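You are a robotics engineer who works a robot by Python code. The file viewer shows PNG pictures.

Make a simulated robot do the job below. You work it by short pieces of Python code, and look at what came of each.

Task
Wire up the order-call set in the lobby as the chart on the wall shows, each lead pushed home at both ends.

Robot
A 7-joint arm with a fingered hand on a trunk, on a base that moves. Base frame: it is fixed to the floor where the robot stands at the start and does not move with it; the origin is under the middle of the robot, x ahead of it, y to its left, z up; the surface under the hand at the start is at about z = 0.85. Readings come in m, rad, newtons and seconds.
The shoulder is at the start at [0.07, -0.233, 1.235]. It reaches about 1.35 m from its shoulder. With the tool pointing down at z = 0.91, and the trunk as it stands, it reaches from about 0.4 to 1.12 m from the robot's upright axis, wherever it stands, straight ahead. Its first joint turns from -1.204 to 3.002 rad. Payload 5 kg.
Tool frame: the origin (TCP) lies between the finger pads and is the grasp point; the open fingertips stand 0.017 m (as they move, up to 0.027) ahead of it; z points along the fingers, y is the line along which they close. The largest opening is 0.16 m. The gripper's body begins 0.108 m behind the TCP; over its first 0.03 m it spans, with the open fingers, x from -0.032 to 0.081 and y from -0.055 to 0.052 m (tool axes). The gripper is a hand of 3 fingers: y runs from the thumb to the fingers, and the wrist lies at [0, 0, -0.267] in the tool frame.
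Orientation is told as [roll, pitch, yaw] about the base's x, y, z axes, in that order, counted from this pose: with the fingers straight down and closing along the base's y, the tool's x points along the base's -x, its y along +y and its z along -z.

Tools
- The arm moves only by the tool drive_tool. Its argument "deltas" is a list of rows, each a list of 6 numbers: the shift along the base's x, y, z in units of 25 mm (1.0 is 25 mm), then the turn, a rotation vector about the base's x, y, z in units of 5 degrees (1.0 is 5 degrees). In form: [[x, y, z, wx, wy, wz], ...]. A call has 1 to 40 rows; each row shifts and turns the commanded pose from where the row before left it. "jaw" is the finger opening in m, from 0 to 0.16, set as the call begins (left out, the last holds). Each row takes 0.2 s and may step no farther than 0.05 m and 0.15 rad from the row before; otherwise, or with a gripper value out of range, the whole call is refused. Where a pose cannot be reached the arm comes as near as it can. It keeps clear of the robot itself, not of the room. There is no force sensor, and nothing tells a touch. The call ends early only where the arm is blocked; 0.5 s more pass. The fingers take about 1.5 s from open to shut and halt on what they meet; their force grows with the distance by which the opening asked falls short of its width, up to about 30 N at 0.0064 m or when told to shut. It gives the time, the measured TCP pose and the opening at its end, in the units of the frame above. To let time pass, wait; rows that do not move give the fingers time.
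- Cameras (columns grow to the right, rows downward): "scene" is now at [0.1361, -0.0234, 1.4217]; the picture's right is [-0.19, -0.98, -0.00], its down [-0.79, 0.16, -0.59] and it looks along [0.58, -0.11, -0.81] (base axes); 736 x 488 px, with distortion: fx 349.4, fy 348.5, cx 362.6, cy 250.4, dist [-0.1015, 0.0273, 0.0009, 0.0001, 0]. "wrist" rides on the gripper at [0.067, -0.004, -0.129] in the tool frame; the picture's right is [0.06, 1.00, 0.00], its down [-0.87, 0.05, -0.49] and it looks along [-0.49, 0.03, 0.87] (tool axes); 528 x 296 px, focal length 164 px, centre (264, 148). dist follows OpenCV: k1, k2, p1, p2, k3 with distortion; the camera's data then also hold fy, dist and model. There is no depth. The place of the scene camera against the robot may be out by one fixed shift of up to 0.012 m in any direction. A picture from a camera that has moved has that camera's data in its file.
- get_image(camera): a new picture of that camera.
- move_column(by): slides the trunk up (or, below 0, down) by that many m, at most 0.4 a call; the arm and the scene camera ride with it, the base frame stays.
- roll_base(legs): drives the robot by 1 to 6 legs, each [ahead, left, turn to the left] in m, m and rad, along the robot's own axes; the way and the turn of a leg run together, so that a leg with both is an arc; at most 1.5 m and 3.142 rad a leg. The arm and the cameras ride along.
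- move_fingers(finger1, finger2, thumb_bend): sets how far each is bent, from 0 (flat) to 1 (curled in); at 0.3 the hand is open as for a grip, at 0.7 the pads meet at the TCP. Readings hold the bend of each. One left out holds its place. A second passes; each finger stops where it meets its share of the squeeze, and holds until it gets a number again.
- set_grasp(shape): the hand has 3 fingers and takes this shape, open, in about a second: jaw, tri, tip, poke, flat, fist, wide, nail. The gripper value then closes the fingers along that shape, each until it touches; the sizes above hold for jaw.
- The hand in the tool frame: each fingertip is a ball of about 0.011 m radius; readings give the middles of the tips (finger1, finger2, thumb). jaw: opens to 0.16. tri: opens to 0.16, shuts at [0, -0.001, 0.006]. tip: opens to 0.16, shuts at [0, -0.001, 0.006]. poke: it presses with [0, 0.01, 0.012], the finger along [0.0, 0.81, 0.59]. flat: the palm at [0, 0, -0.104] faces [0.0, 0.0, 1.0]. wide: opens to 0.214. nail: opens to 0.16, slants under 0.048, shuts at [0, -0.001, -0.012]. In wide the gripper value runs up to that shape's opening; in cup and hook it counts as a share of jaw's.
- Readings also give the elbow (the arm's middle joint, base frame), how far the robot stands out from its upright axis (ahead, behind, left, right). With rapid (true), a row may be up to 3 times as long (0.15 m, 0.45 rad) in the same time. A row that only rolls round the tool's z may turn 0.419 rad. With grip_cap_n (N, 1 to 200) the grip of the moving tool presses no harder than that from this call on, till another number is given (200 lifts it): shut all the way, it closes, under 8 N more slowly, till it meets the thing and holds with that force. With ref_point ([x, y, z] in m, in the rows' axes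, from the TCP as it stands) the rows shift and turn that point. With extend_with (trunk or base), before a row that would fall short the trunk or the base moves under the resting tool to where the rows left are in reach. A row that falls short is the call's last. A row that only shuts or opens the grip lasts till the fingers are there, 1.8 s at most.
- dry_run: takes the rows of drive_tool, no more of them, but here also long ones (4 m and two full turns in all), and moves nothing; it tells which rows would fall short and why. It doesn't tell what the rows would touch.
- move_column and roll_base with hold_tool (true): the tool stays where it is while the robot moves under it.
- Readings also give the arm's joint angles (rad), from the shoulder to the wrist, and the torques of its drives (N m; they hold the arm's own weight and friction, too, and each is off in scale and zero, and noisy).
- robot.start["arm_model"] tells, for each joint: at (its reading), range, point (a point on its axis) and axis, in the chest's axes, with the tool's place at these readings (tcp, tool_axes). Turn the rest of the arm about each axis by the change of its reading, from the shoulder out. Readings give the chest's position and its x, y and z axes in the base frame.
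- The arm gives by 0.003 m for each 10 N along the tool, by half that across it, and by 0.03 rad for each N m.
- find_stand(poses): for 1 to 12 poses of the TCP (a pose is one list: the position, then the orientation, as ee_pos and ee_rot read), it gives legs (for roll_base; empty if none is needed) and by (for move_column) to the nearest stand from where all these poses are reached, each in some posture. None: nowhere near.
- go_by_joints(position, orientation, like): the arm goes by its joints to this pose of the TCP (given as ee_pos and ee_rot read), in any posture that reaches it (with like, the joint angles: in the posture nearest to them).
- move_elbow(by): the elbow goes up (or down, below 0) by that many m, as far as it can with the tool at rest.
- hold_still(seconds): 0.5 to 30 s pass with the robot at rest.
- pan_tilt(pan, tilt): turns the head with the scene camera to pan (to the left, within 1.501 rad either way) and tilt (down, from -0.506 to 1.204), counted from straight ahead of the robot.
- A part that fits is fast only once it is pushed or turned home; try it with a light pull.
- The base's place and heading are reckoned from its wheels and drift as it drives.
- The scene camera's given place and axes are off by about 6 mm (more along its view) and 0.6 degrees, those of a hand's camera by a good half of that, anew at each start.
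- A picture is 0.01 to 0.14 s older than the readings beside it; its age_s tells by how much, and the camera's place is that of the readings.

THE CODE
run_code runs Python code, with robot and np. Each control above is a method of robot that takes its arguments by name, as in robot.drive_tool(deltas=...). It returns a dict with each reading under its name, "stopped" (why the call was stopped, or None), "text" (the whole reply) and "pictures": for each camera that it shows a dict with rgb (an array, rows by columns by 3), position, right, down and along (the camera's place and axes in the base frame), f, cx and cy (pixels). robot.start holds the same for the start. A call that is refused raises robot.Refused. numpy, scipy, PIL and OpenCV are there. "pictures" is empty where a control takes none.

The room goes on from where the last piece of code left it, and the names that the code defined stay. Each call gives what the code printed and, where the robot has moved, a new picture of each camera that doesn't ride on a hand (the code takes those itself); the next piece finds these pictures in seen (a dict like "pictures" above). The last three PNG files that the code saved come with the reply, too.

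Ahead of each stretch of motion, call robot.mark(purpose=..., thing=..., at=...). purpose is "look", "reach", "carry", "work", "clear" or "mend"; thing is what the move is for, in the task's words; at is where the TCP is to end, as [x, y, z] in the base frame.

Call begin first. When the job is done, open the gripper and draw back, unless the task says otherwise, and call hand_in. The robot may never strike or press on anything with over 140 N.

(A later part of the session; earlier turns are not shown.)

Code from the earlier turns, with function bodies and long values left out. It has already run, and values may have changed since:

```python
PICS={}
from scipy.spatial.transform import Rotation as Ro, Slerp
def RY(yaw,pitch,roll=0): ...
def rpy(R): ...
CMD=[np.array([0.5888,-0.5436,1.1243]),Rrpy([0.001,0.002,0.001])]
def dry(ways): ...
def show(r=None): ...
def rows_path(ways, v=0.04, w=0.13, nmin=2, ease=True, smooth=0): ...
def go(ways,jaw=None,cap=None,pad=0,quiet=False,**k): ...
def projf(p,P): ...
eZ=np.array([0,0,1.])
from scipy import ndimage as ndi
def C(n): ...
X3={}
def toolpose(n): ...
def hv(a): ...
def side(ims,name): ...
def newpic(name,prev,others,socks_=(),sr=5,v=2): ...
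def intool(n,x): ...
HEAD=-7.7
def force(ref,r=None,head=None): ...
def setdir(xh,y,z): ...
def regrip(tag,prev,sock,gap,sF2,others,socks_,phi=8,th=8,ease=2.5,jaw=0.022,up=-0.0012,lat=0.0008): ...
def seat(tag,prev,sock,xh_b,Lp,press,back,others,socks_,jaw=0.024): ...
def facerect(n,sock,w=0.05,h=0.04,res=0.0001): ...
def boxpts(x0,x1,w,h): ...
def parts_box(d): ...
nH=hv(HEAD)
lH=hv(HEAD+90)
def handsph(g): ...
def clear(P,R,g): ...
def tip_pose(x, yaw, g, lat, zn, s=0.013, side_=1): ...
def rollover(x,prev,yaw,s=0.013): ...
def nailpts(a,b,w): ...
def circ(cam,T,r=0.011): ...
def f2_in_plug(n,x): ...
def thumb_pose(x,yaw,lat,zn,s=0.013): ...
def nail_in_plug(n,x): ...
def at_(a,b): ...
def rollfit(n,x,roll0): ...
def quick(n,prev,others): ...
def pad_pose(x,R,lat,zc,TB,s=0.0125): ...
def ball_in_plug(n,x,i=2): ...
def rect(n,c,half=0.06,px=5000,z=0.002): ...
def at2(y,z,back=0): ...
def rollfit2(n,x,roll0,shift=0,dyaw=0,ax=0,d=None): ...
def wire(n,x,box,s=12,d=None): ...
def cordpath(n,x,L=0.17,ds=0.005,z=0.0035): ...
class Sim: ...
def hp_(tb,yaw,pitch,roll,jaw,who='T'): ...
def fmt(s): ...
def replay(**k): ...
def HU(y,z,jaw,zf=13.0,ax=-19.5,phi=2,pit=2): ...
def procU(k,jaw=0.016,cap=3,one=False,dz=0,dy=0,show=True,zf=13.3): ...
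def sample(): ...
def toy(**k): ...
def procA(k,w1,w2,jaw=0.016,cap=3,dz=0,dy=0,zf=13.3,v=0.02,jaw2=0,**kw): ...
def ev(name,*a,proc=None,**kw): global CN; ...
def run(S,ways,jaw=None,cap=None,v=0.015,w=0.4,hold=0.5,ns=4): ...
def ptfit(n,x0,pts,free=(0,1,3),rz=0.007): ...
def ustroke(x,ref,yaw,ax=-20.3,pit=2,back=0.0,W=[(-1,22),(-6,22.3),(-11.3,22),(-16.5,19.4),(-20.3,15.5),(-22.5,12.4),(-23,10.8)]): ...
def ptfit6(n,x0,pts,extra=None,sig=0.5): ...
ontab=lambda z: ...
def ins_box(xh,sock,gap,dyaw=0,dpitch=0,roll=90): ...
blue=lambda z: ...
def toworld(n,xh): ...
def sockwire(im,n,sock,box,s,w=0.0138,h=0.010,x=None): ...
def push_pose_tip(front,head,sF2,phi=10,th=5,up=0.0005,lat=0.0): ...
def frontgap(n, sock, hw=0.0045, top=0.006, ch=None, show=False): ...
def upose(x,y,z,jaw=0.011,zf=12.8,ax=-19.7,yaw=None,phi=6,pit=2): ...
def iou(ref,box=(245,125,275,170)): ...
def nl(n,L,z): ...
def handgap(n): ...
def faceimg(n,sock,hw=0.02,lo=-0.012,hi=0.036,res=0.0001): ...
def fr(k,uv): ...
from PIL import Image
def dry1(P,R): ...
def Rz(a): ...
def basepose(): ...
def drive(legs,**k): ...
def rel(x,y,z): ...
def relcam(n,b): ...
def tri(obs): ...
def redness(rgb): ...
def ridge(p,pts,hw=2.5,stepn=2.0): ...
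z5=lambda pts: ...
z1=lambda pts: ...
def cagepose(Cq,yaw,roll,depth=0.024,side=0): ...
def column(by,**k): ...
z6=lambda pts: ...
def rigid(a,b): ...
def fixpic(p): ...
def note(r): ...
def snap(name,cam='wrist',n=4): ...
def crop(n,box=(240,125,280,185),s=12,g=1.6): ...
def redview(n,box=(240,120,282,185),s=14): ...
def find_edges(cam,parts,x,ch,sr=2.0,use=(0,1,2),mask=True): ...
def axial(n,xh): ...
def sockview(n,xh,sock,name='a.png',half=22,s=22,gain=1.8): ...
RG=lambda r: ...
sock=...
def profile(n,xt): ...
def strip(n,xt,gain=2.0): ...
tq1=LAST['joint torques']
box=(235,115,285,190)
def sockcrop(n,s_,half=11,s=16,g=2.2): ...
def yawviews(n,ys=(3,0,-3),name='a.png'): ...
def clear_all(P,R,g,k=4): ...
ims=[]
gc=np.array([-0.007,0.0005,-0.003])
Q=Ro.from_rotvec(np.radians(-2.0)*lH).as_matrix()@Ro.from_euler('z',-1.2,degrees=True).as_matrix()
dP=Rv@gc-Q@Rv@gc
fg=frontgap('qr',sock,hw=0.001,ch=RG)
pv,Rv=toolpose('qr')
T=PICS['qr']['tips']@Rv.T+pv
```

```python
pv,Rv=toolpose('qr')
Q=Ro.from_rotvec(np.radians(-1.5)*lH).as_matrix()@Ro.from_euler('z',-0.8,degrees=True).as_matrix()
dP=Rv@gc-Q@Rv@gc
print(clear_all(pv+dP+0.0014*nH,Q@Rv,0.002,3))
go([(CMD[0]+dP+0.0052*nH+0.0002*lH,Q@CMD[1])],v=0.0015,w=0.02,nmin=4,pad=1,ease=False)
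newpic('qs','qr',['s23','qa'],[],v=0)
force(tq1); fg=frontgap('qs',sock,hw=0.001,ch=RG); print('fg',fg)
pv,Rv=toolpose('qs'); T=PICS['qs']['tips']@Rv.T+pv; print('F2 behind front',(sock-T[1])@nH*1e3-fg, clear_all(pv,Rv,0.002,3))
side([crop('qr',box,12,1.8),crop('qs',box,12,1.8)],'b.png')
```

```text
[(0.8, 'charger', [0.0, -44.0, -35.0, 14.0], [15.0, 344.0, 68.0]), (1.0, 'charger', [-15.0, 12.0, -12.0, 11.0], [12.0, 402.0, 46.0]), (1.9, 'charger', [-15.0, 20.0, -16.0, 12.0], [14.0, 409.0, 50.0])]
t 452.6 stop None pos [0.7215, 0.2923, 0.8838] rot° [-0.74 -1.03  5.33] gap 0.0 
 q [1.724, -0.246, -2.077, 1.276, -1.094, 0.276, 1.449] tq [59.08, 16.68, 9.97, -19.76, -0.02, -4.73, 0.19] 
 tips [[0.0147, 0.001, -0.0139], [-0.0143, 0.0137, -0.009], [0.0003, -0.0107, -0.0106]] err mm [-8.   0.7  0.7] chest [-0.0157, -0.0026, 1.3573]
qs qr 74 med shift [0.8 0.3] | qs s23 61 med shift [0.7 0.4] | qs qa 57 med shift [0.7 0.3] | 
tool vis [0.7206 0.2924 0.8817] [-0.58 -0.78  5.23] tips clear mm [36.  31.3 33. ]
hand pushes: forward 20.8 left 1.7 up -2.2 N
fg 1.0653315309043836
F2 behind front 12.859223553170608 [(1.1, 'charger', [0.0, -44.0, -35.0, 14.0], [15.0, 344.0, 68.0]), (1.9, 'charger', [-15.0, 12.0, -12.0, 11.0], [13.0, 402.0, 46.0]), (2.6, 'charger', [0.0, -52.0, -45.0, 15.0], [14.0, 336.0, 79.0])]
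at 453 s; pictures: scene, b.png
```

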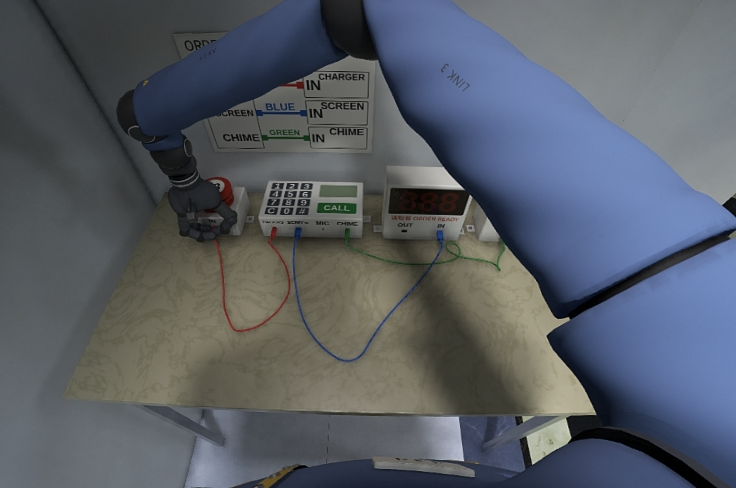

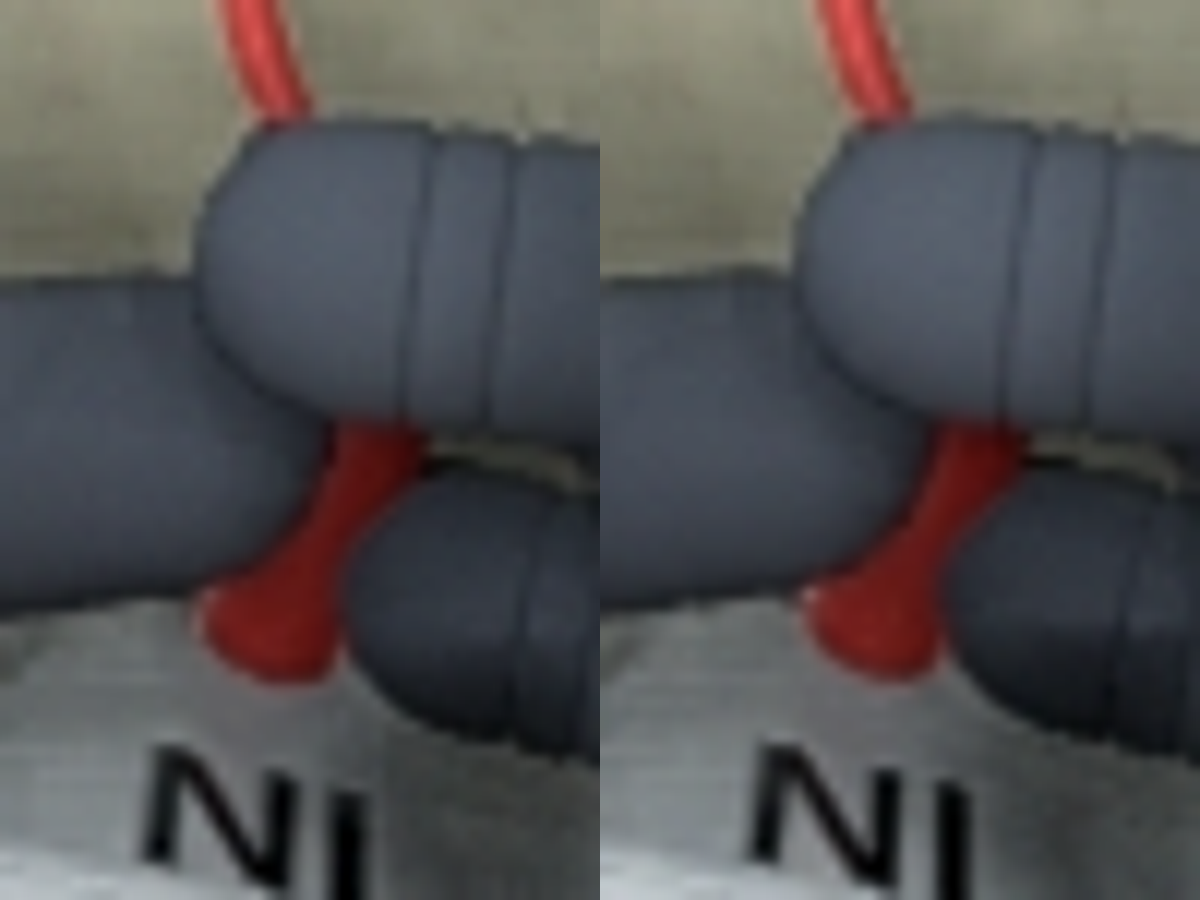

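```python
def facerect(n,s_,l=(-0.025,0.025),z=(-0.012,0.032),res=0.0001,dn=0):
    ls=np.arange(l[1],l[0],-res); zs=np.arange(z[1],z[0],-res)
    P=s_+dn*nH+ls[None,:,None]*lH+zs[:,None,None]*eZ
    uv=np.array(projf(C(n),P.reshape(-1,3)))[::-1]; a=PICS[n]['rgb'].astype(float)
    return np.stack([ndi.map_coordinates(a[...,k],uv,order=3).reshape(len(zs),len(ls)) for k in range(3)],-1),ls,zs
ims=[]
for n in ['qa','qb','qd','qg','ql','qp','qq','qr','qs']:
    im,ls,zs=facerect(n,sock); g=im.mean(-1)
    m=(zs>0.011)&(zs<0.029); mm=(np.abs(ls)<0.011)
    sub=g[np.ix_(m,mm)]; bg=ndi.gaussian_filter(ndi.maximum_filter(sub,45),15); d=np.clip(1-sub/bg-0.3,0,None)
    print(n,'label centre z %.2f l %.2f'%((d.sum(1)@zs[m])/d.sum()*1e3,(d.sum(0)@ls[mm])/d.sum()*1e3),'fg %.2f'%frontgap(n,sock,hw=0.001,ch=RG))
    im=np.clip(im*1.9,0,255).astype(np.uint8); im[np.argmin(np.abs(zs)),::6]=(0,255,255); im[np.argmin(np.abs(zs-0.006)),::6]=(255,255,0); im[::6,np.argmin(np.abs(ls))]=(0,255,255); ims.append(im[:,70:-70])
im,ls,zs=facerect('pm',X3['pagers']); im=np.clip(im*1.9,0,255).astype(np.uint8); im[np.argmin(np.abs(zs)),::6]=(0,255,255); im[np.argmin(np.abs(zs-0.006)),::6]=(255,255,0); im[::6,np.argmin(np.abs(ls))]=(0,255,255); ims.append(im[:,70:-70])
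Image.fromarray(np.vstack([np.hstack(ims[:5]),np.hstack(ims[5:])])).save('a.png')
```

```text
qa label centre z 22.29 l 0.56 fg 3.61
qb label centre z 22.06 l 0.21 fg 10.70
qd label centre z 22.10 l 0.25 fg 9.70
qg label centre z 21.85 l 0.67 fg 6.79
ql label centre z 22.13 l 0.15 fg 7.48
qp label centre z 22.21 l 0.56 fg 6.32
qq label centre z 22.20 l 0.53 fg 4.58
qr label centre z 22.09 l 0.93 fg 1.00
qs label centre z 21.98 l 0.91 fg 1.07
at 453 s; pictures: a.png
```

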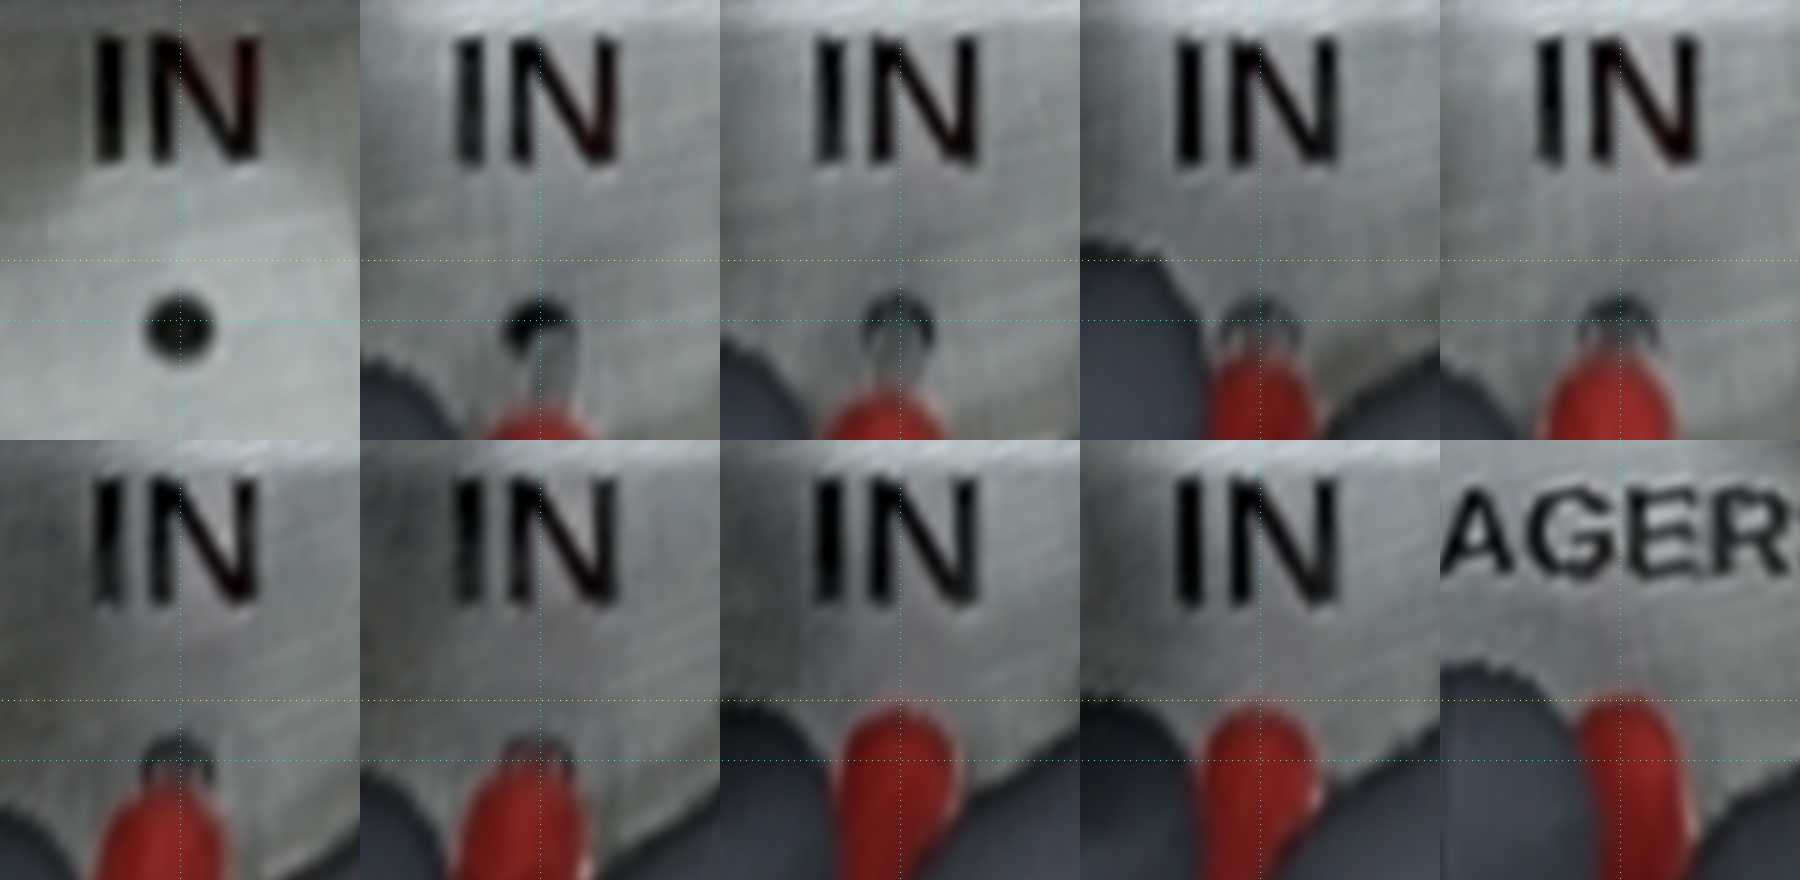

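```python
def lab(n,s_,lw):
    im,ls,zs=facerect(n,s_); g=im.mean(-1); m=(zs>0.013)&(zs<0.030); mm=(ls>lw[0])&(ls<lw[1])
    sub=g[np.ix_(m,mm)]; bg=ndi.gaussian_filter(ndi.maximum_filter(sub,45),15); d=np.clip(1-sub/bg-0.3,0,None); p=d.sum(1); p=p/p.max()
    z=zs[m]; i=np.where(p>0.25)[0]; return z[i[0]]*1e3,z[i[-1]]*1e3
def ringc(n,s_):
    im,ls,zs=facerect(n,s_); g=im.mean(-1); m=np.abs(zs+0.0005)<0.006; mm=np.abs(ls)<0.006
    sub=g[np.ix_(m,mm)]; d=sub<(np.median(sub)+sub.min())/2; return (d.sum(1)@zs[m])/d.sum()*1e3,(d.sum(0)@ls[mm])/d.sum()*1e3,np.sqrt(d.sum()/np.pi)*0.1
def redtop(n,s_):
    im,ls,zs=facerect(n,s_); r=im[...,0]-im[...,1]; p=r[:,np.abs(ls)<0.001].mean(1); g=np.gradient(ndi.gaussian_filter1d(p,4)); i=np.argmax(np.where((zs>0)&(zs<0.01),g,0)); w=np.clip(g[i-20:i+21],0,None)**2; return zs[i-20:i+21]@w/w.sum()*1e3
print('PAGERS pg ring',ringc('pg',X3['pagers']),'label',lab('pg',X3['pagers'],(-0.012,0.012)))
for n in ['pl','pm','pn','po']: print(n,'red top %.2f'%redtop(n,X3['pagers']),'label',lab(n,X3['pagers'],(-0.012,0.012)))
print('charger qa ring',ringc('qa',sock),'label',lab('qa',sock,(-0.011,0.011)))
for n in ['qr','qs']: print(n,'red top %.2f'%redtop(n,sock),'label',lab(n,sock,(-0.011,0.011)))
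```

```text
PAGERS pg ring (np.float64(0.025664556961110117), np.float64(0.0031012658229374493), np.float64(3.1715284017974343)) label (np.float64(27.09999999999986), np.float64(18.499999999999613))
pl red top 6.00 label (np.float64(27.09999999999986), np.float64(18.39999999999961))
pm red top 5.85 label (np.float64(27.09999999999986), np.float64(18.39999999999961))
pn red top 5.87 label (np.float64(27.09999999999986), np.float64(18.499999999999613))
po red top 5.86 label (np.float64(27.199999999999864), np.float64(18.39999999999961))
charger qa ring (np.float64(-0.797294685991277), np.float64(0.10489533011287344), np.float64(3.143806922507599)) label (np.float64(28.299999999999894), np.float64(15.999999999999542))
qr red top 4.69 label (np.float64(28.199999999999893), np.float64(15.89999999999954))
qs red top 4.62 label (np.float64(28.099999999999888), np.float64(15.699999999999534))
at 453 s; pictures: none, as the robot has not moved
```

```python
robot.mark(purpose='work',thing='red lead at charger IN (light pull to check)',at=[0.7205,0.2923,0.8835])
go([(CMD[0]-0.0115*nH,CMD[1])],v=0.003,nmin=4,pad=1,ease=False)
newpic('qt','qs',['s23','qa'],[],v=0)
force(tq1); print('red top %.2f'%redtop('qt',sock),'label',lab('qt',sock,(-0.011,0.011)))
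side([crop('qs',box,12,1.8),crop('qt',box,12,1.8)],'b.png')
```

```text
t 453.7 stop None pos [0.7206, 0.292, 0.8838] rot° [-0.69 -1.26  4.92] gap 0.0 
 q [1.726, -0.243, -2.07, 1.292, -1.098, 0.26, 1.464] tq [49.78, 5.33, 13.67, -5.46, -1.04, 1.44, 0.29] 
 tips [[0.0147, 0.001, -0.0139], [-0.0152, 0.0136, -0.0083], [0.0003, -0.0107, -0.0106]] err mm [ 2.5 -1.1  0.7] chest [-0.0123, -0.0027, 1.3565]
qt qs 74 med shift [0.6 0.5] | qt s23 61 med shift [0.6 0.5] | qt qa 57 med shift [0.6 0.5] | 
tool vis [0.72   0.2923 0.8819] [-0.69 -1.19  4.89] tips clear mm [36.  30.9 33.2]
hand pushes: forward -2.3 left -4.0 up -0.5 N
red top 4.69 label (np.float64(28.199999999999893), np.float64(15.89999999999954))
at 454 s; pictures: scene, b.png
```

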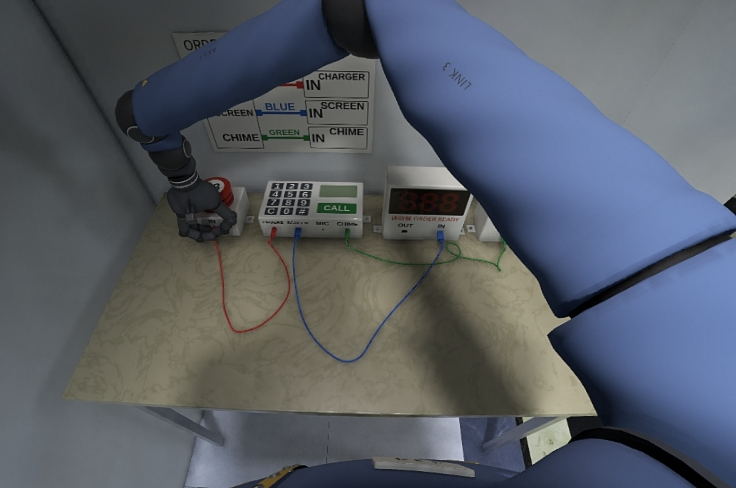

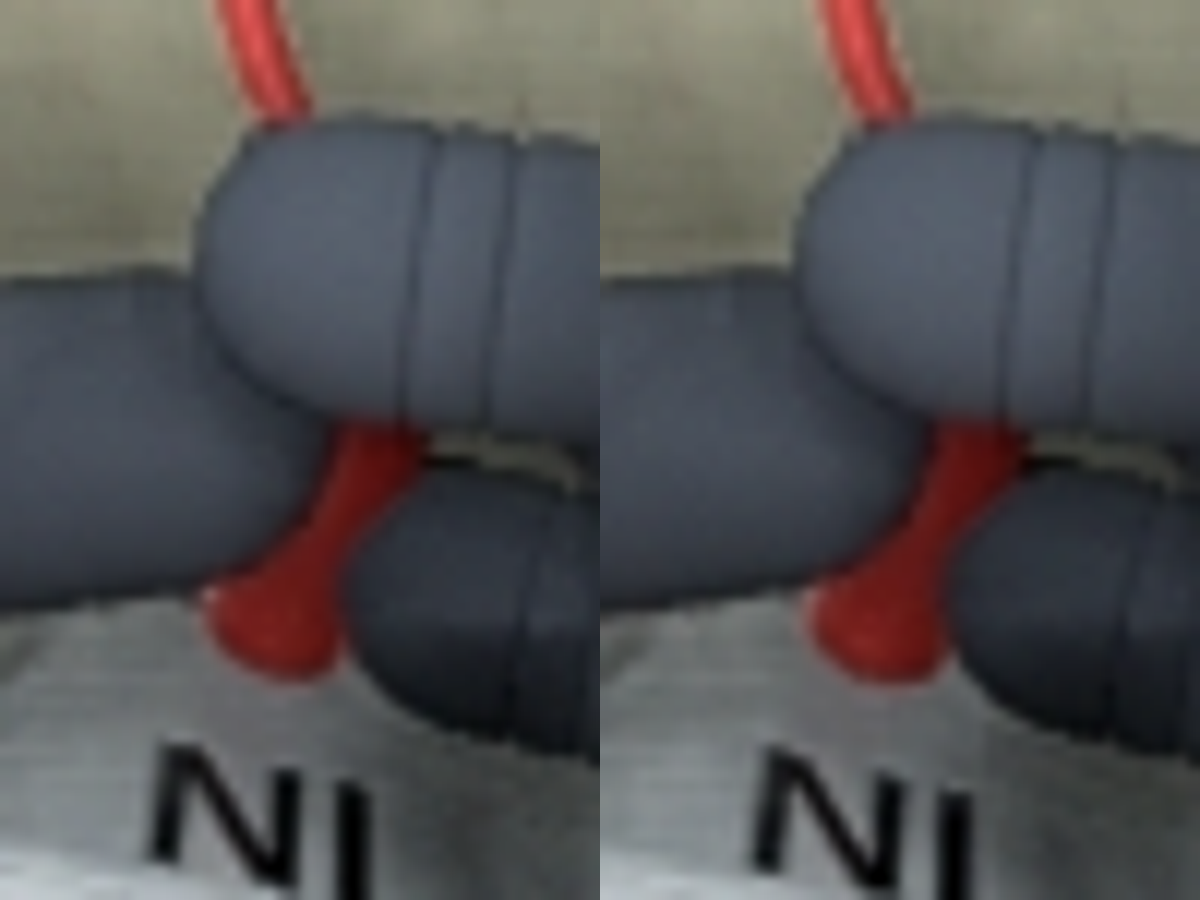

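```python
robot.mark(purpose='clear',thing='red lead at charger IN',at=[0.715,0.293,0.8835])
go([(CMD[0]+0.0006*lH,CMD[1]),(CMD[0]-0.004*nH+0.001*lH,CMD[1])],jaw=0.026,cap=20,v=0.002,nmin=3,pad=0,ease=False)
newpic('qu','qt',['s23','qa'],[],v=0)
force(tq1); print('red top %.2f'%redtop('qu',sock),'label',lab('qu',sock,(-0.011,0.011)))
pv,Rv=toolpose('qu'); print(clear_all(pv,Rv,0.026,3))
sk=sock+0.0006*(-nH)
xt=intool('qu',np.r_[sk-0.0002*nH,np.radians(HEAD),0,0])
side([crop('qu',(225,115,295,195),11,1.8),crop('po',(225,115,295,195),11,1.8)],'b.png'); _=strip('qu',xt)
```

```text
t 454.8 stop None pos [0.7141, 0.2936, 0.8834] rot° [-0.69 -1.38  4.81] gap 0.0258 
 q [1.733, -0.246, -2.077, 1.304, -1.089, 0.262, 1.482] tq [50.14, 5.02, 14.07, -8.75, 0.22, 0.48, 0.13] 
 tips [[0.0156, 0.0243, -0.0121], [-0.0147, 0.0239, -0.0121], [0.0, -0.0261, -0.0133]] err mm [-0.1 -1.1  0.3] chest [-0.0136, -0.0041, 1.3577]
qu qt 64 med shift [-1.8 -0.9] | qu s23 56 med shift [-2.3 -0.7] | qu qa 62 med shift [-1.9 -0.8] | 
tool vis [0.7151 0.2936 0.8833] [-0.66 -1.27  4.73] tips clear mm [35.3 36.  37.4]
hand pushes: forward 1.3 left 0.1 up -2.4 N
red top 4.47 label (np.float64(28.199999999999893), np.float64(15.799999999999537))
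[(5.2, 'charger', [0.0, -55.0, -35.0, 14.0], [19.0, 333.0, 70.0]), (7.1, 'charger', [0.0, -48.0, -24.0, 14.0], [21.0, 340.0, 59.0]), (7.4, 'charger', [0.0, -62.0, -45.0, 15.0], [18.0, 326.0, 81.0])]
qu front off -0.4 rear dark line -27.10 rear rise -26.30
at 455 s; pictures: scene, b.png
```

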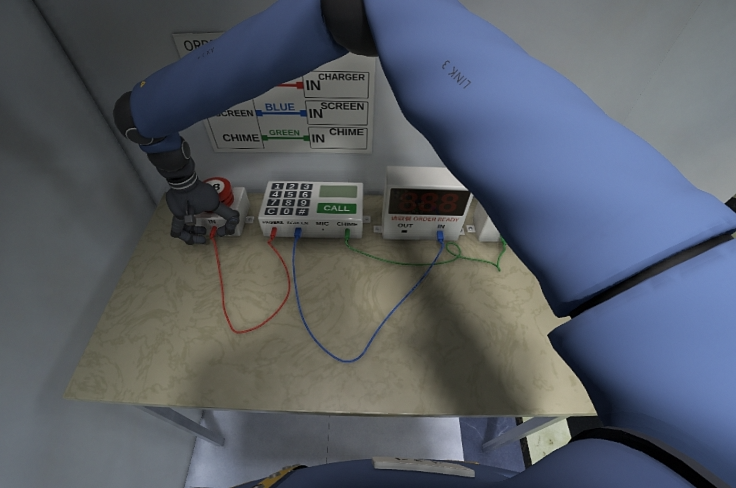

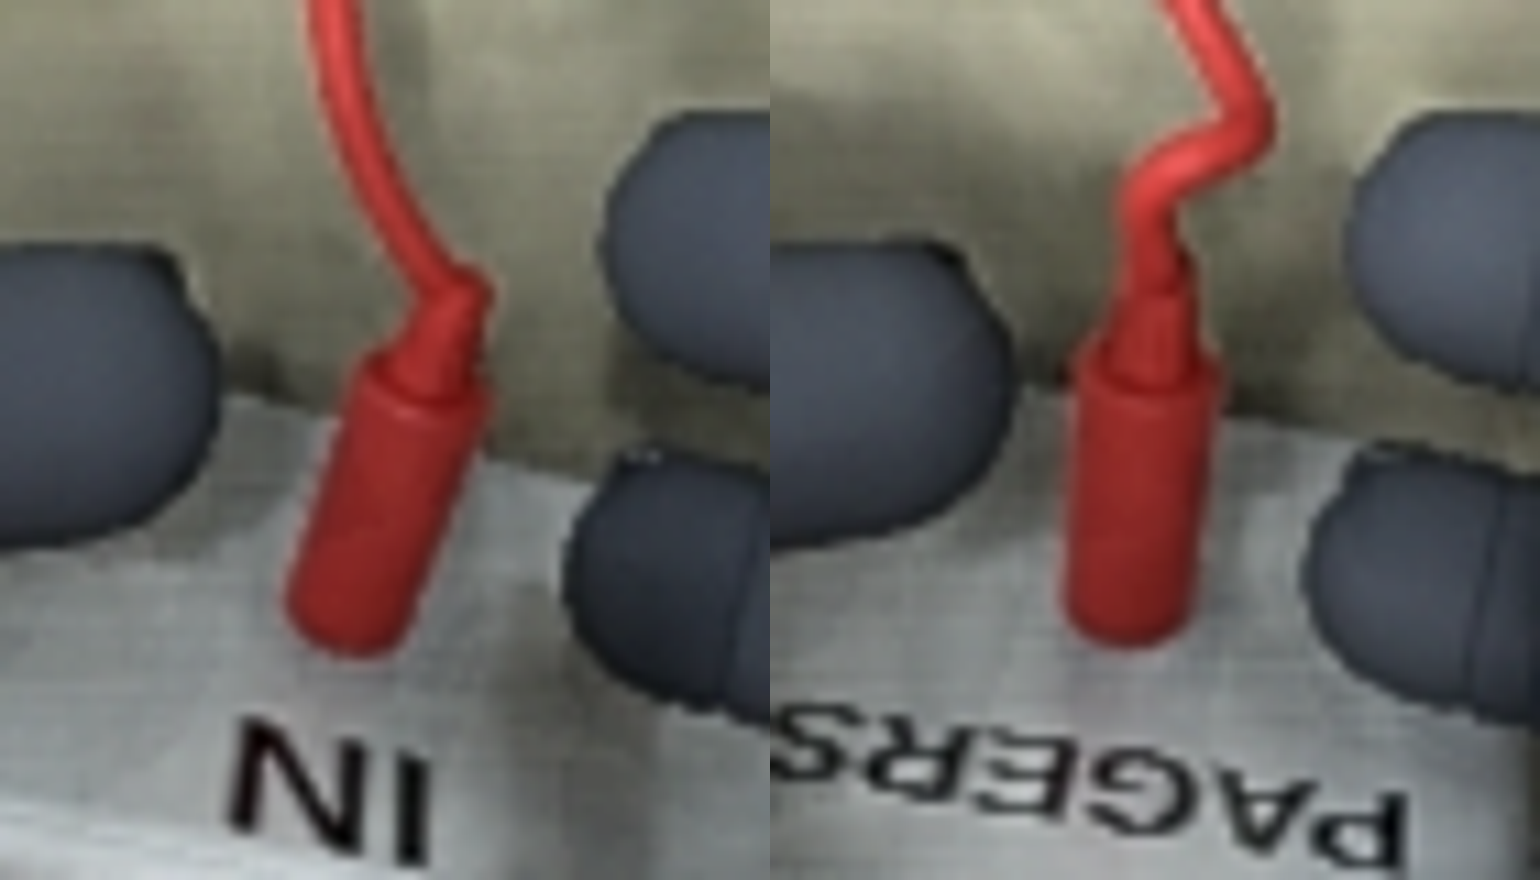

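```python
P0,R0=CMD[0].copy(),CMD[1].copy()
ways=[(P0+0.022*eZ-0.005*nH,R0),(P0+0.06*eZ-0.03*nH,RY(2,3)),(np.array([0.56,0.20,1.03]),RY(-8,12))]
pv,Rv=toolpose('qu')
print([clear_all(w[0]+(pv-P0),w[1],0.026,1) for w in ways[:2]])
dry(ways)
```

```text
[[(15.1, 'charger', [-15.0, 24.0, -12.0, 11.0], [26.0, 413.0, 70.0])], [(48.3, 'pagers', [0.0, -55.0, -35.0, 14.0], [49.0, 333.0, 130.0])]]
every row is in reach
fingertips at the last pose, as now bent (base frame): [[0.548, 0.227, 1.039], [0.577, 0.225, 1.046], [0.559, 0.176, 1.045]]
at 455 s; pictures: scene
```

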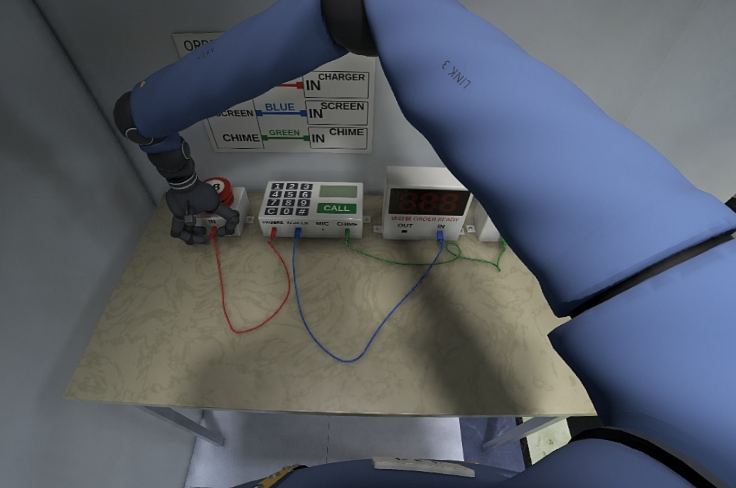

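```python
ways=[(P0+0.022*eZ-0.005*nH,R0),(P0+0.06*eZ-0.03*nH,RY(2,3)),(np.array([0.54,0.17,1.03]),RY(-8,12))]
robot.mark(purpose='clear',thing='hand clear of the order-call set',at=[0.54,0.17,1.03])
rows=rows_path(ways,v=0.035,smooth=1)
print(np.round(np.array(rows)[:,:3]*25).tolist())
r=note(robot.drive_tool(deltas=rows[:3]))
if not r['stopped']:
    r=note(robot.drive_tool(deltas=rows[3:],jaw=0.09)); CMD[0]=ways[-1][0].copy(); CMD[1]=ways[-1][1]
show(r)
snap('zw')
Image.fromarray(np.clip(PICS['zw']['rgb']*1.4,0,255).astype(np.uint8)).resize((1584,888),Image.BICUBIC).save('b.png')
s=robot.get_image(camera='scene')['pictures']['scene']['rgb']
Image.fromarray(np.clip(s[150:380,150:560]*1.3,0,255).astype(np.uint8)).resize((1640,920),Image.BICUBIC).save('a.png')
```

```text
[[-4.0, 1.0, 13.0], [-9.0, 1.0, 19.0], [-15.0, -3.0, 21.0], [-19.0, -12.0, 17.0], [-21.0, -18.0, 13.0], [-21.0, -18.0, 12.0], [-21.0, -18.0, 12.0], [-21.0, -18.0, 12.0], [-19.0, -17.0, 12.0], [-15.0, -13.0, 9.0], [-9.0, -8.0, 6.0]]
t 458.6 stop None pos [0.5408, 0.1706, 1.0322] rot° [ -1.72 -13.12  -3.44] gap 0.0901 
 q [2.023, -0.066, -1.923, 2.059, -1.183, 0.047, 2.136] tq [40.24, 8.29, 13.91, -7.97, -0.35, 0.27, 0.12] 
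 tips [[0.0141, 0.0549, 0.0054], [-0.0151, 0.0544, 0.0074], [-0.0001, -0.0569, 0.0048]] err mm [0.8 0.6 2.2] chest [-0.0143, -0.0041, 1.3578]
at 459 s; pictures: scene, b.png, a.png
```

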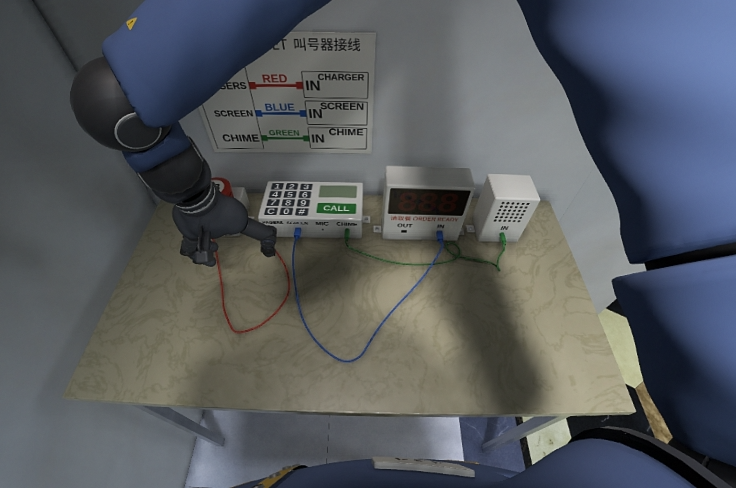

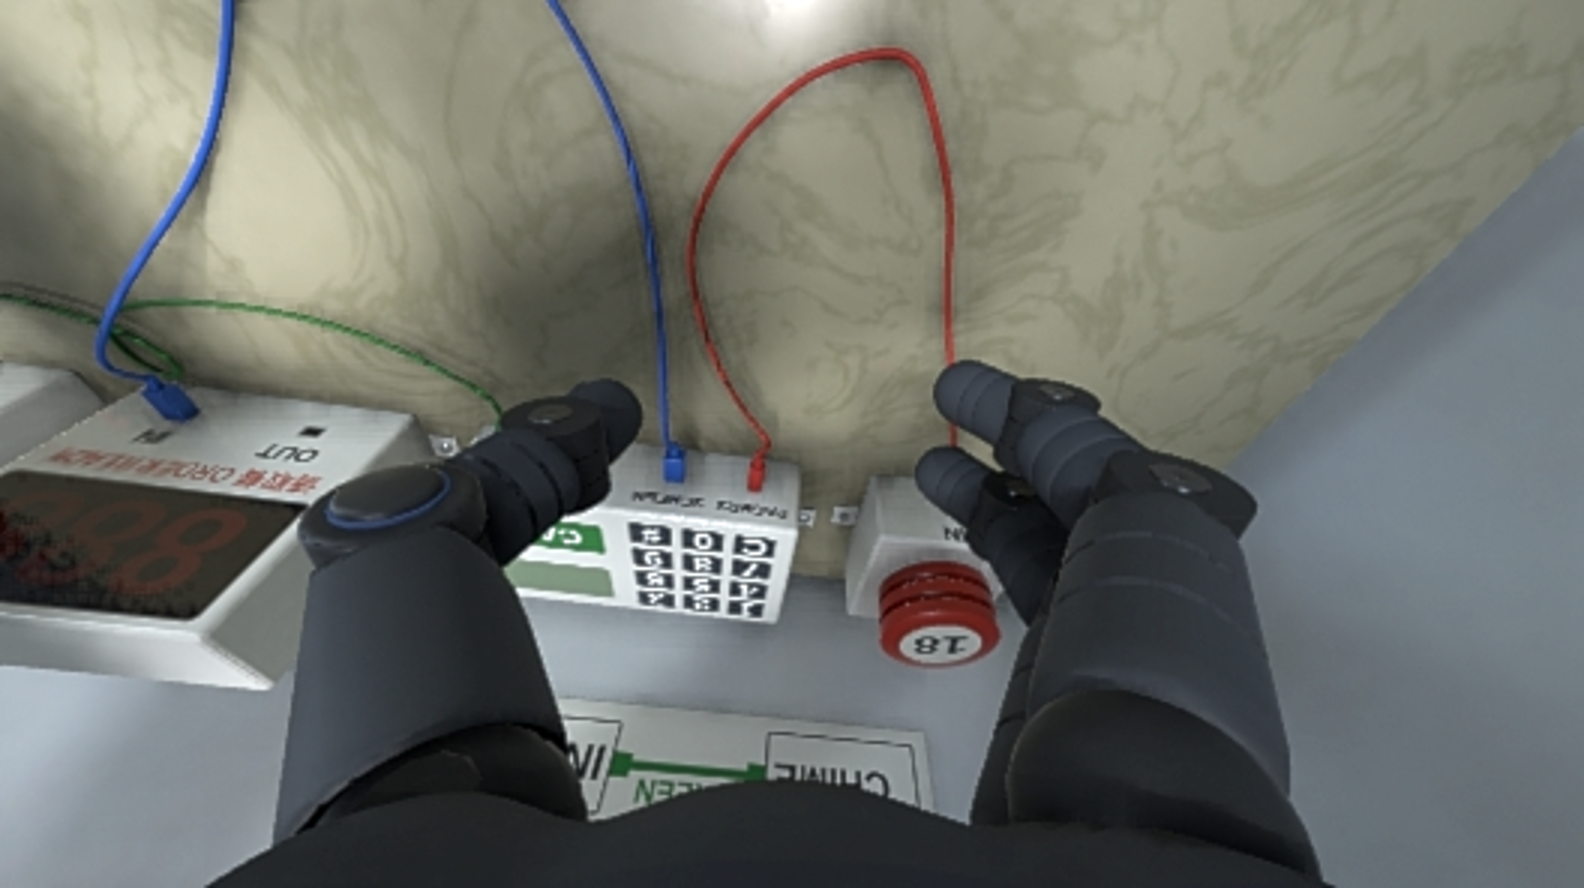

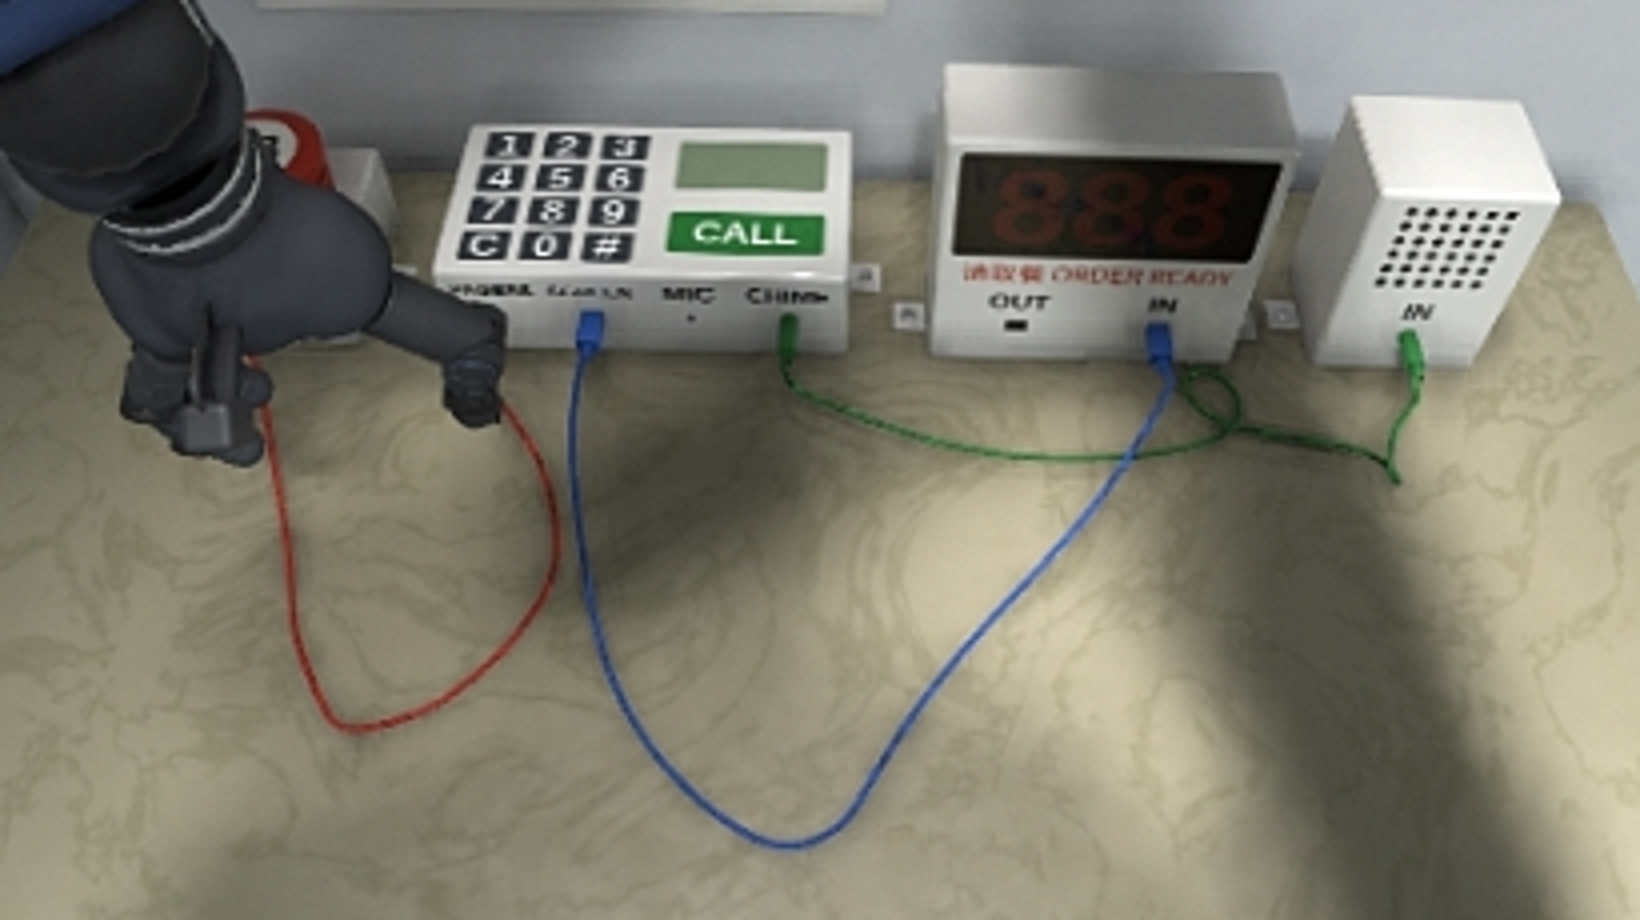

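```python
robot.mark(purpose='clear',thing='hand open, clear of the order-call set',at=[0.54,0.17,1.03])
go([(CMD[0],CMD[1])],jaw=0.16,nmin=1)
snap('zx')
a=PICS['zx']['rgb']
Image.fromarray(np.clip(a[110:240,190:380][::-1,::-1]*1.5,0,255).astype(np.uint8)).resize((1520,1040),Image.BICUBIC).save('b.png')
```

```text
t 459.8 stop None pos [0.5408, 0.1706, 1.0322] rot° [ -1.72 -13.12  -3.44] gap 0.16 
 q [2.023, -0.066, -1.923, 2.059, -1.183, 0.047, 2.136] tq [40.46, 8.38, 14.14, -7.3, -0.37, 0.14, 0.31] 
 tips [[0.0153, 0.0909, 0.0074], [-0.0151, 0.0912, 0.007], [0.0006, -0.0921, 0.0047]] err mm [0.8 0.6 2.2] chest [-0.0143, -0.004, 1.3578]
at 460 s; pictures: scene, b.png
```

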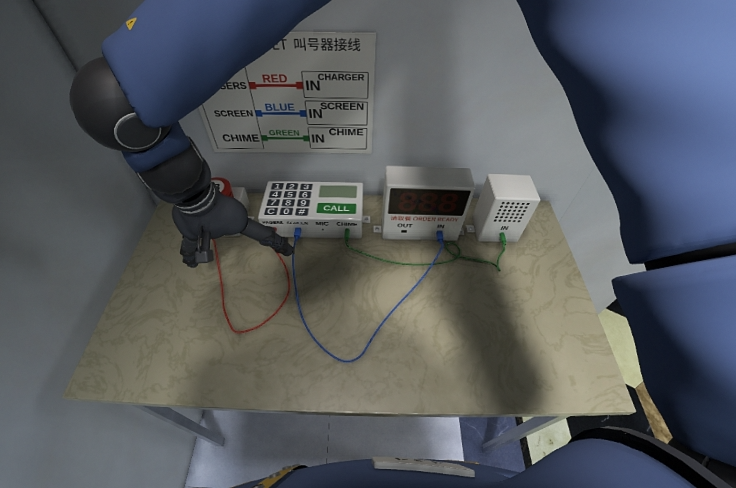

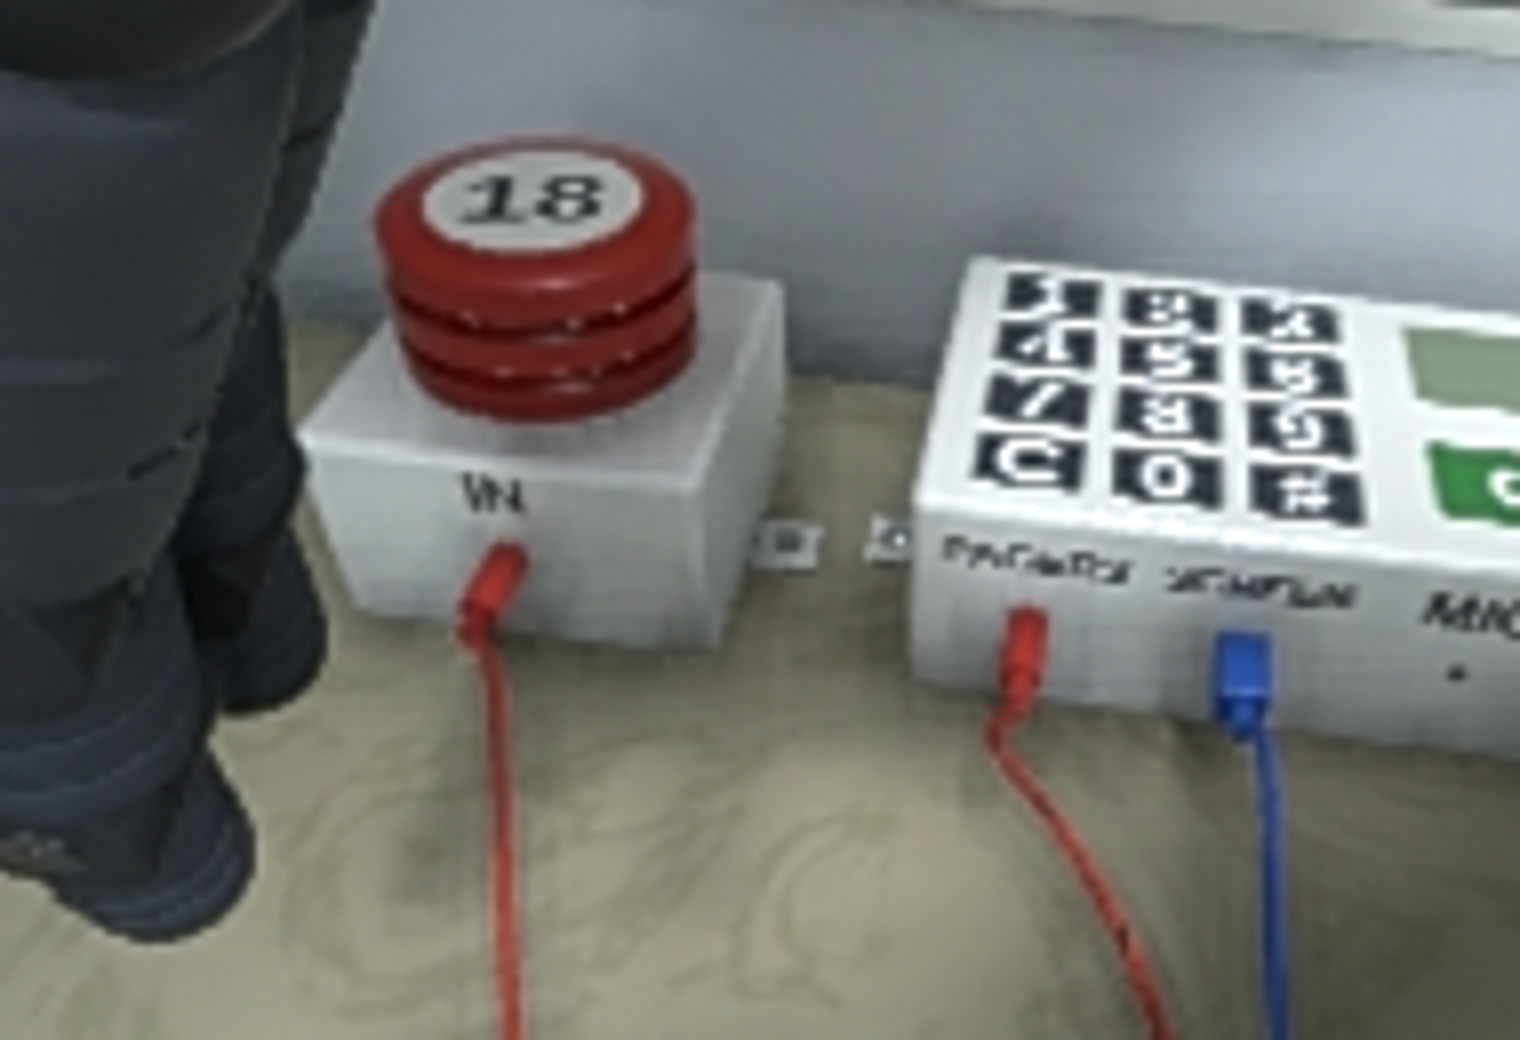

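Request:
hand_in()

```text
Handed in.
```

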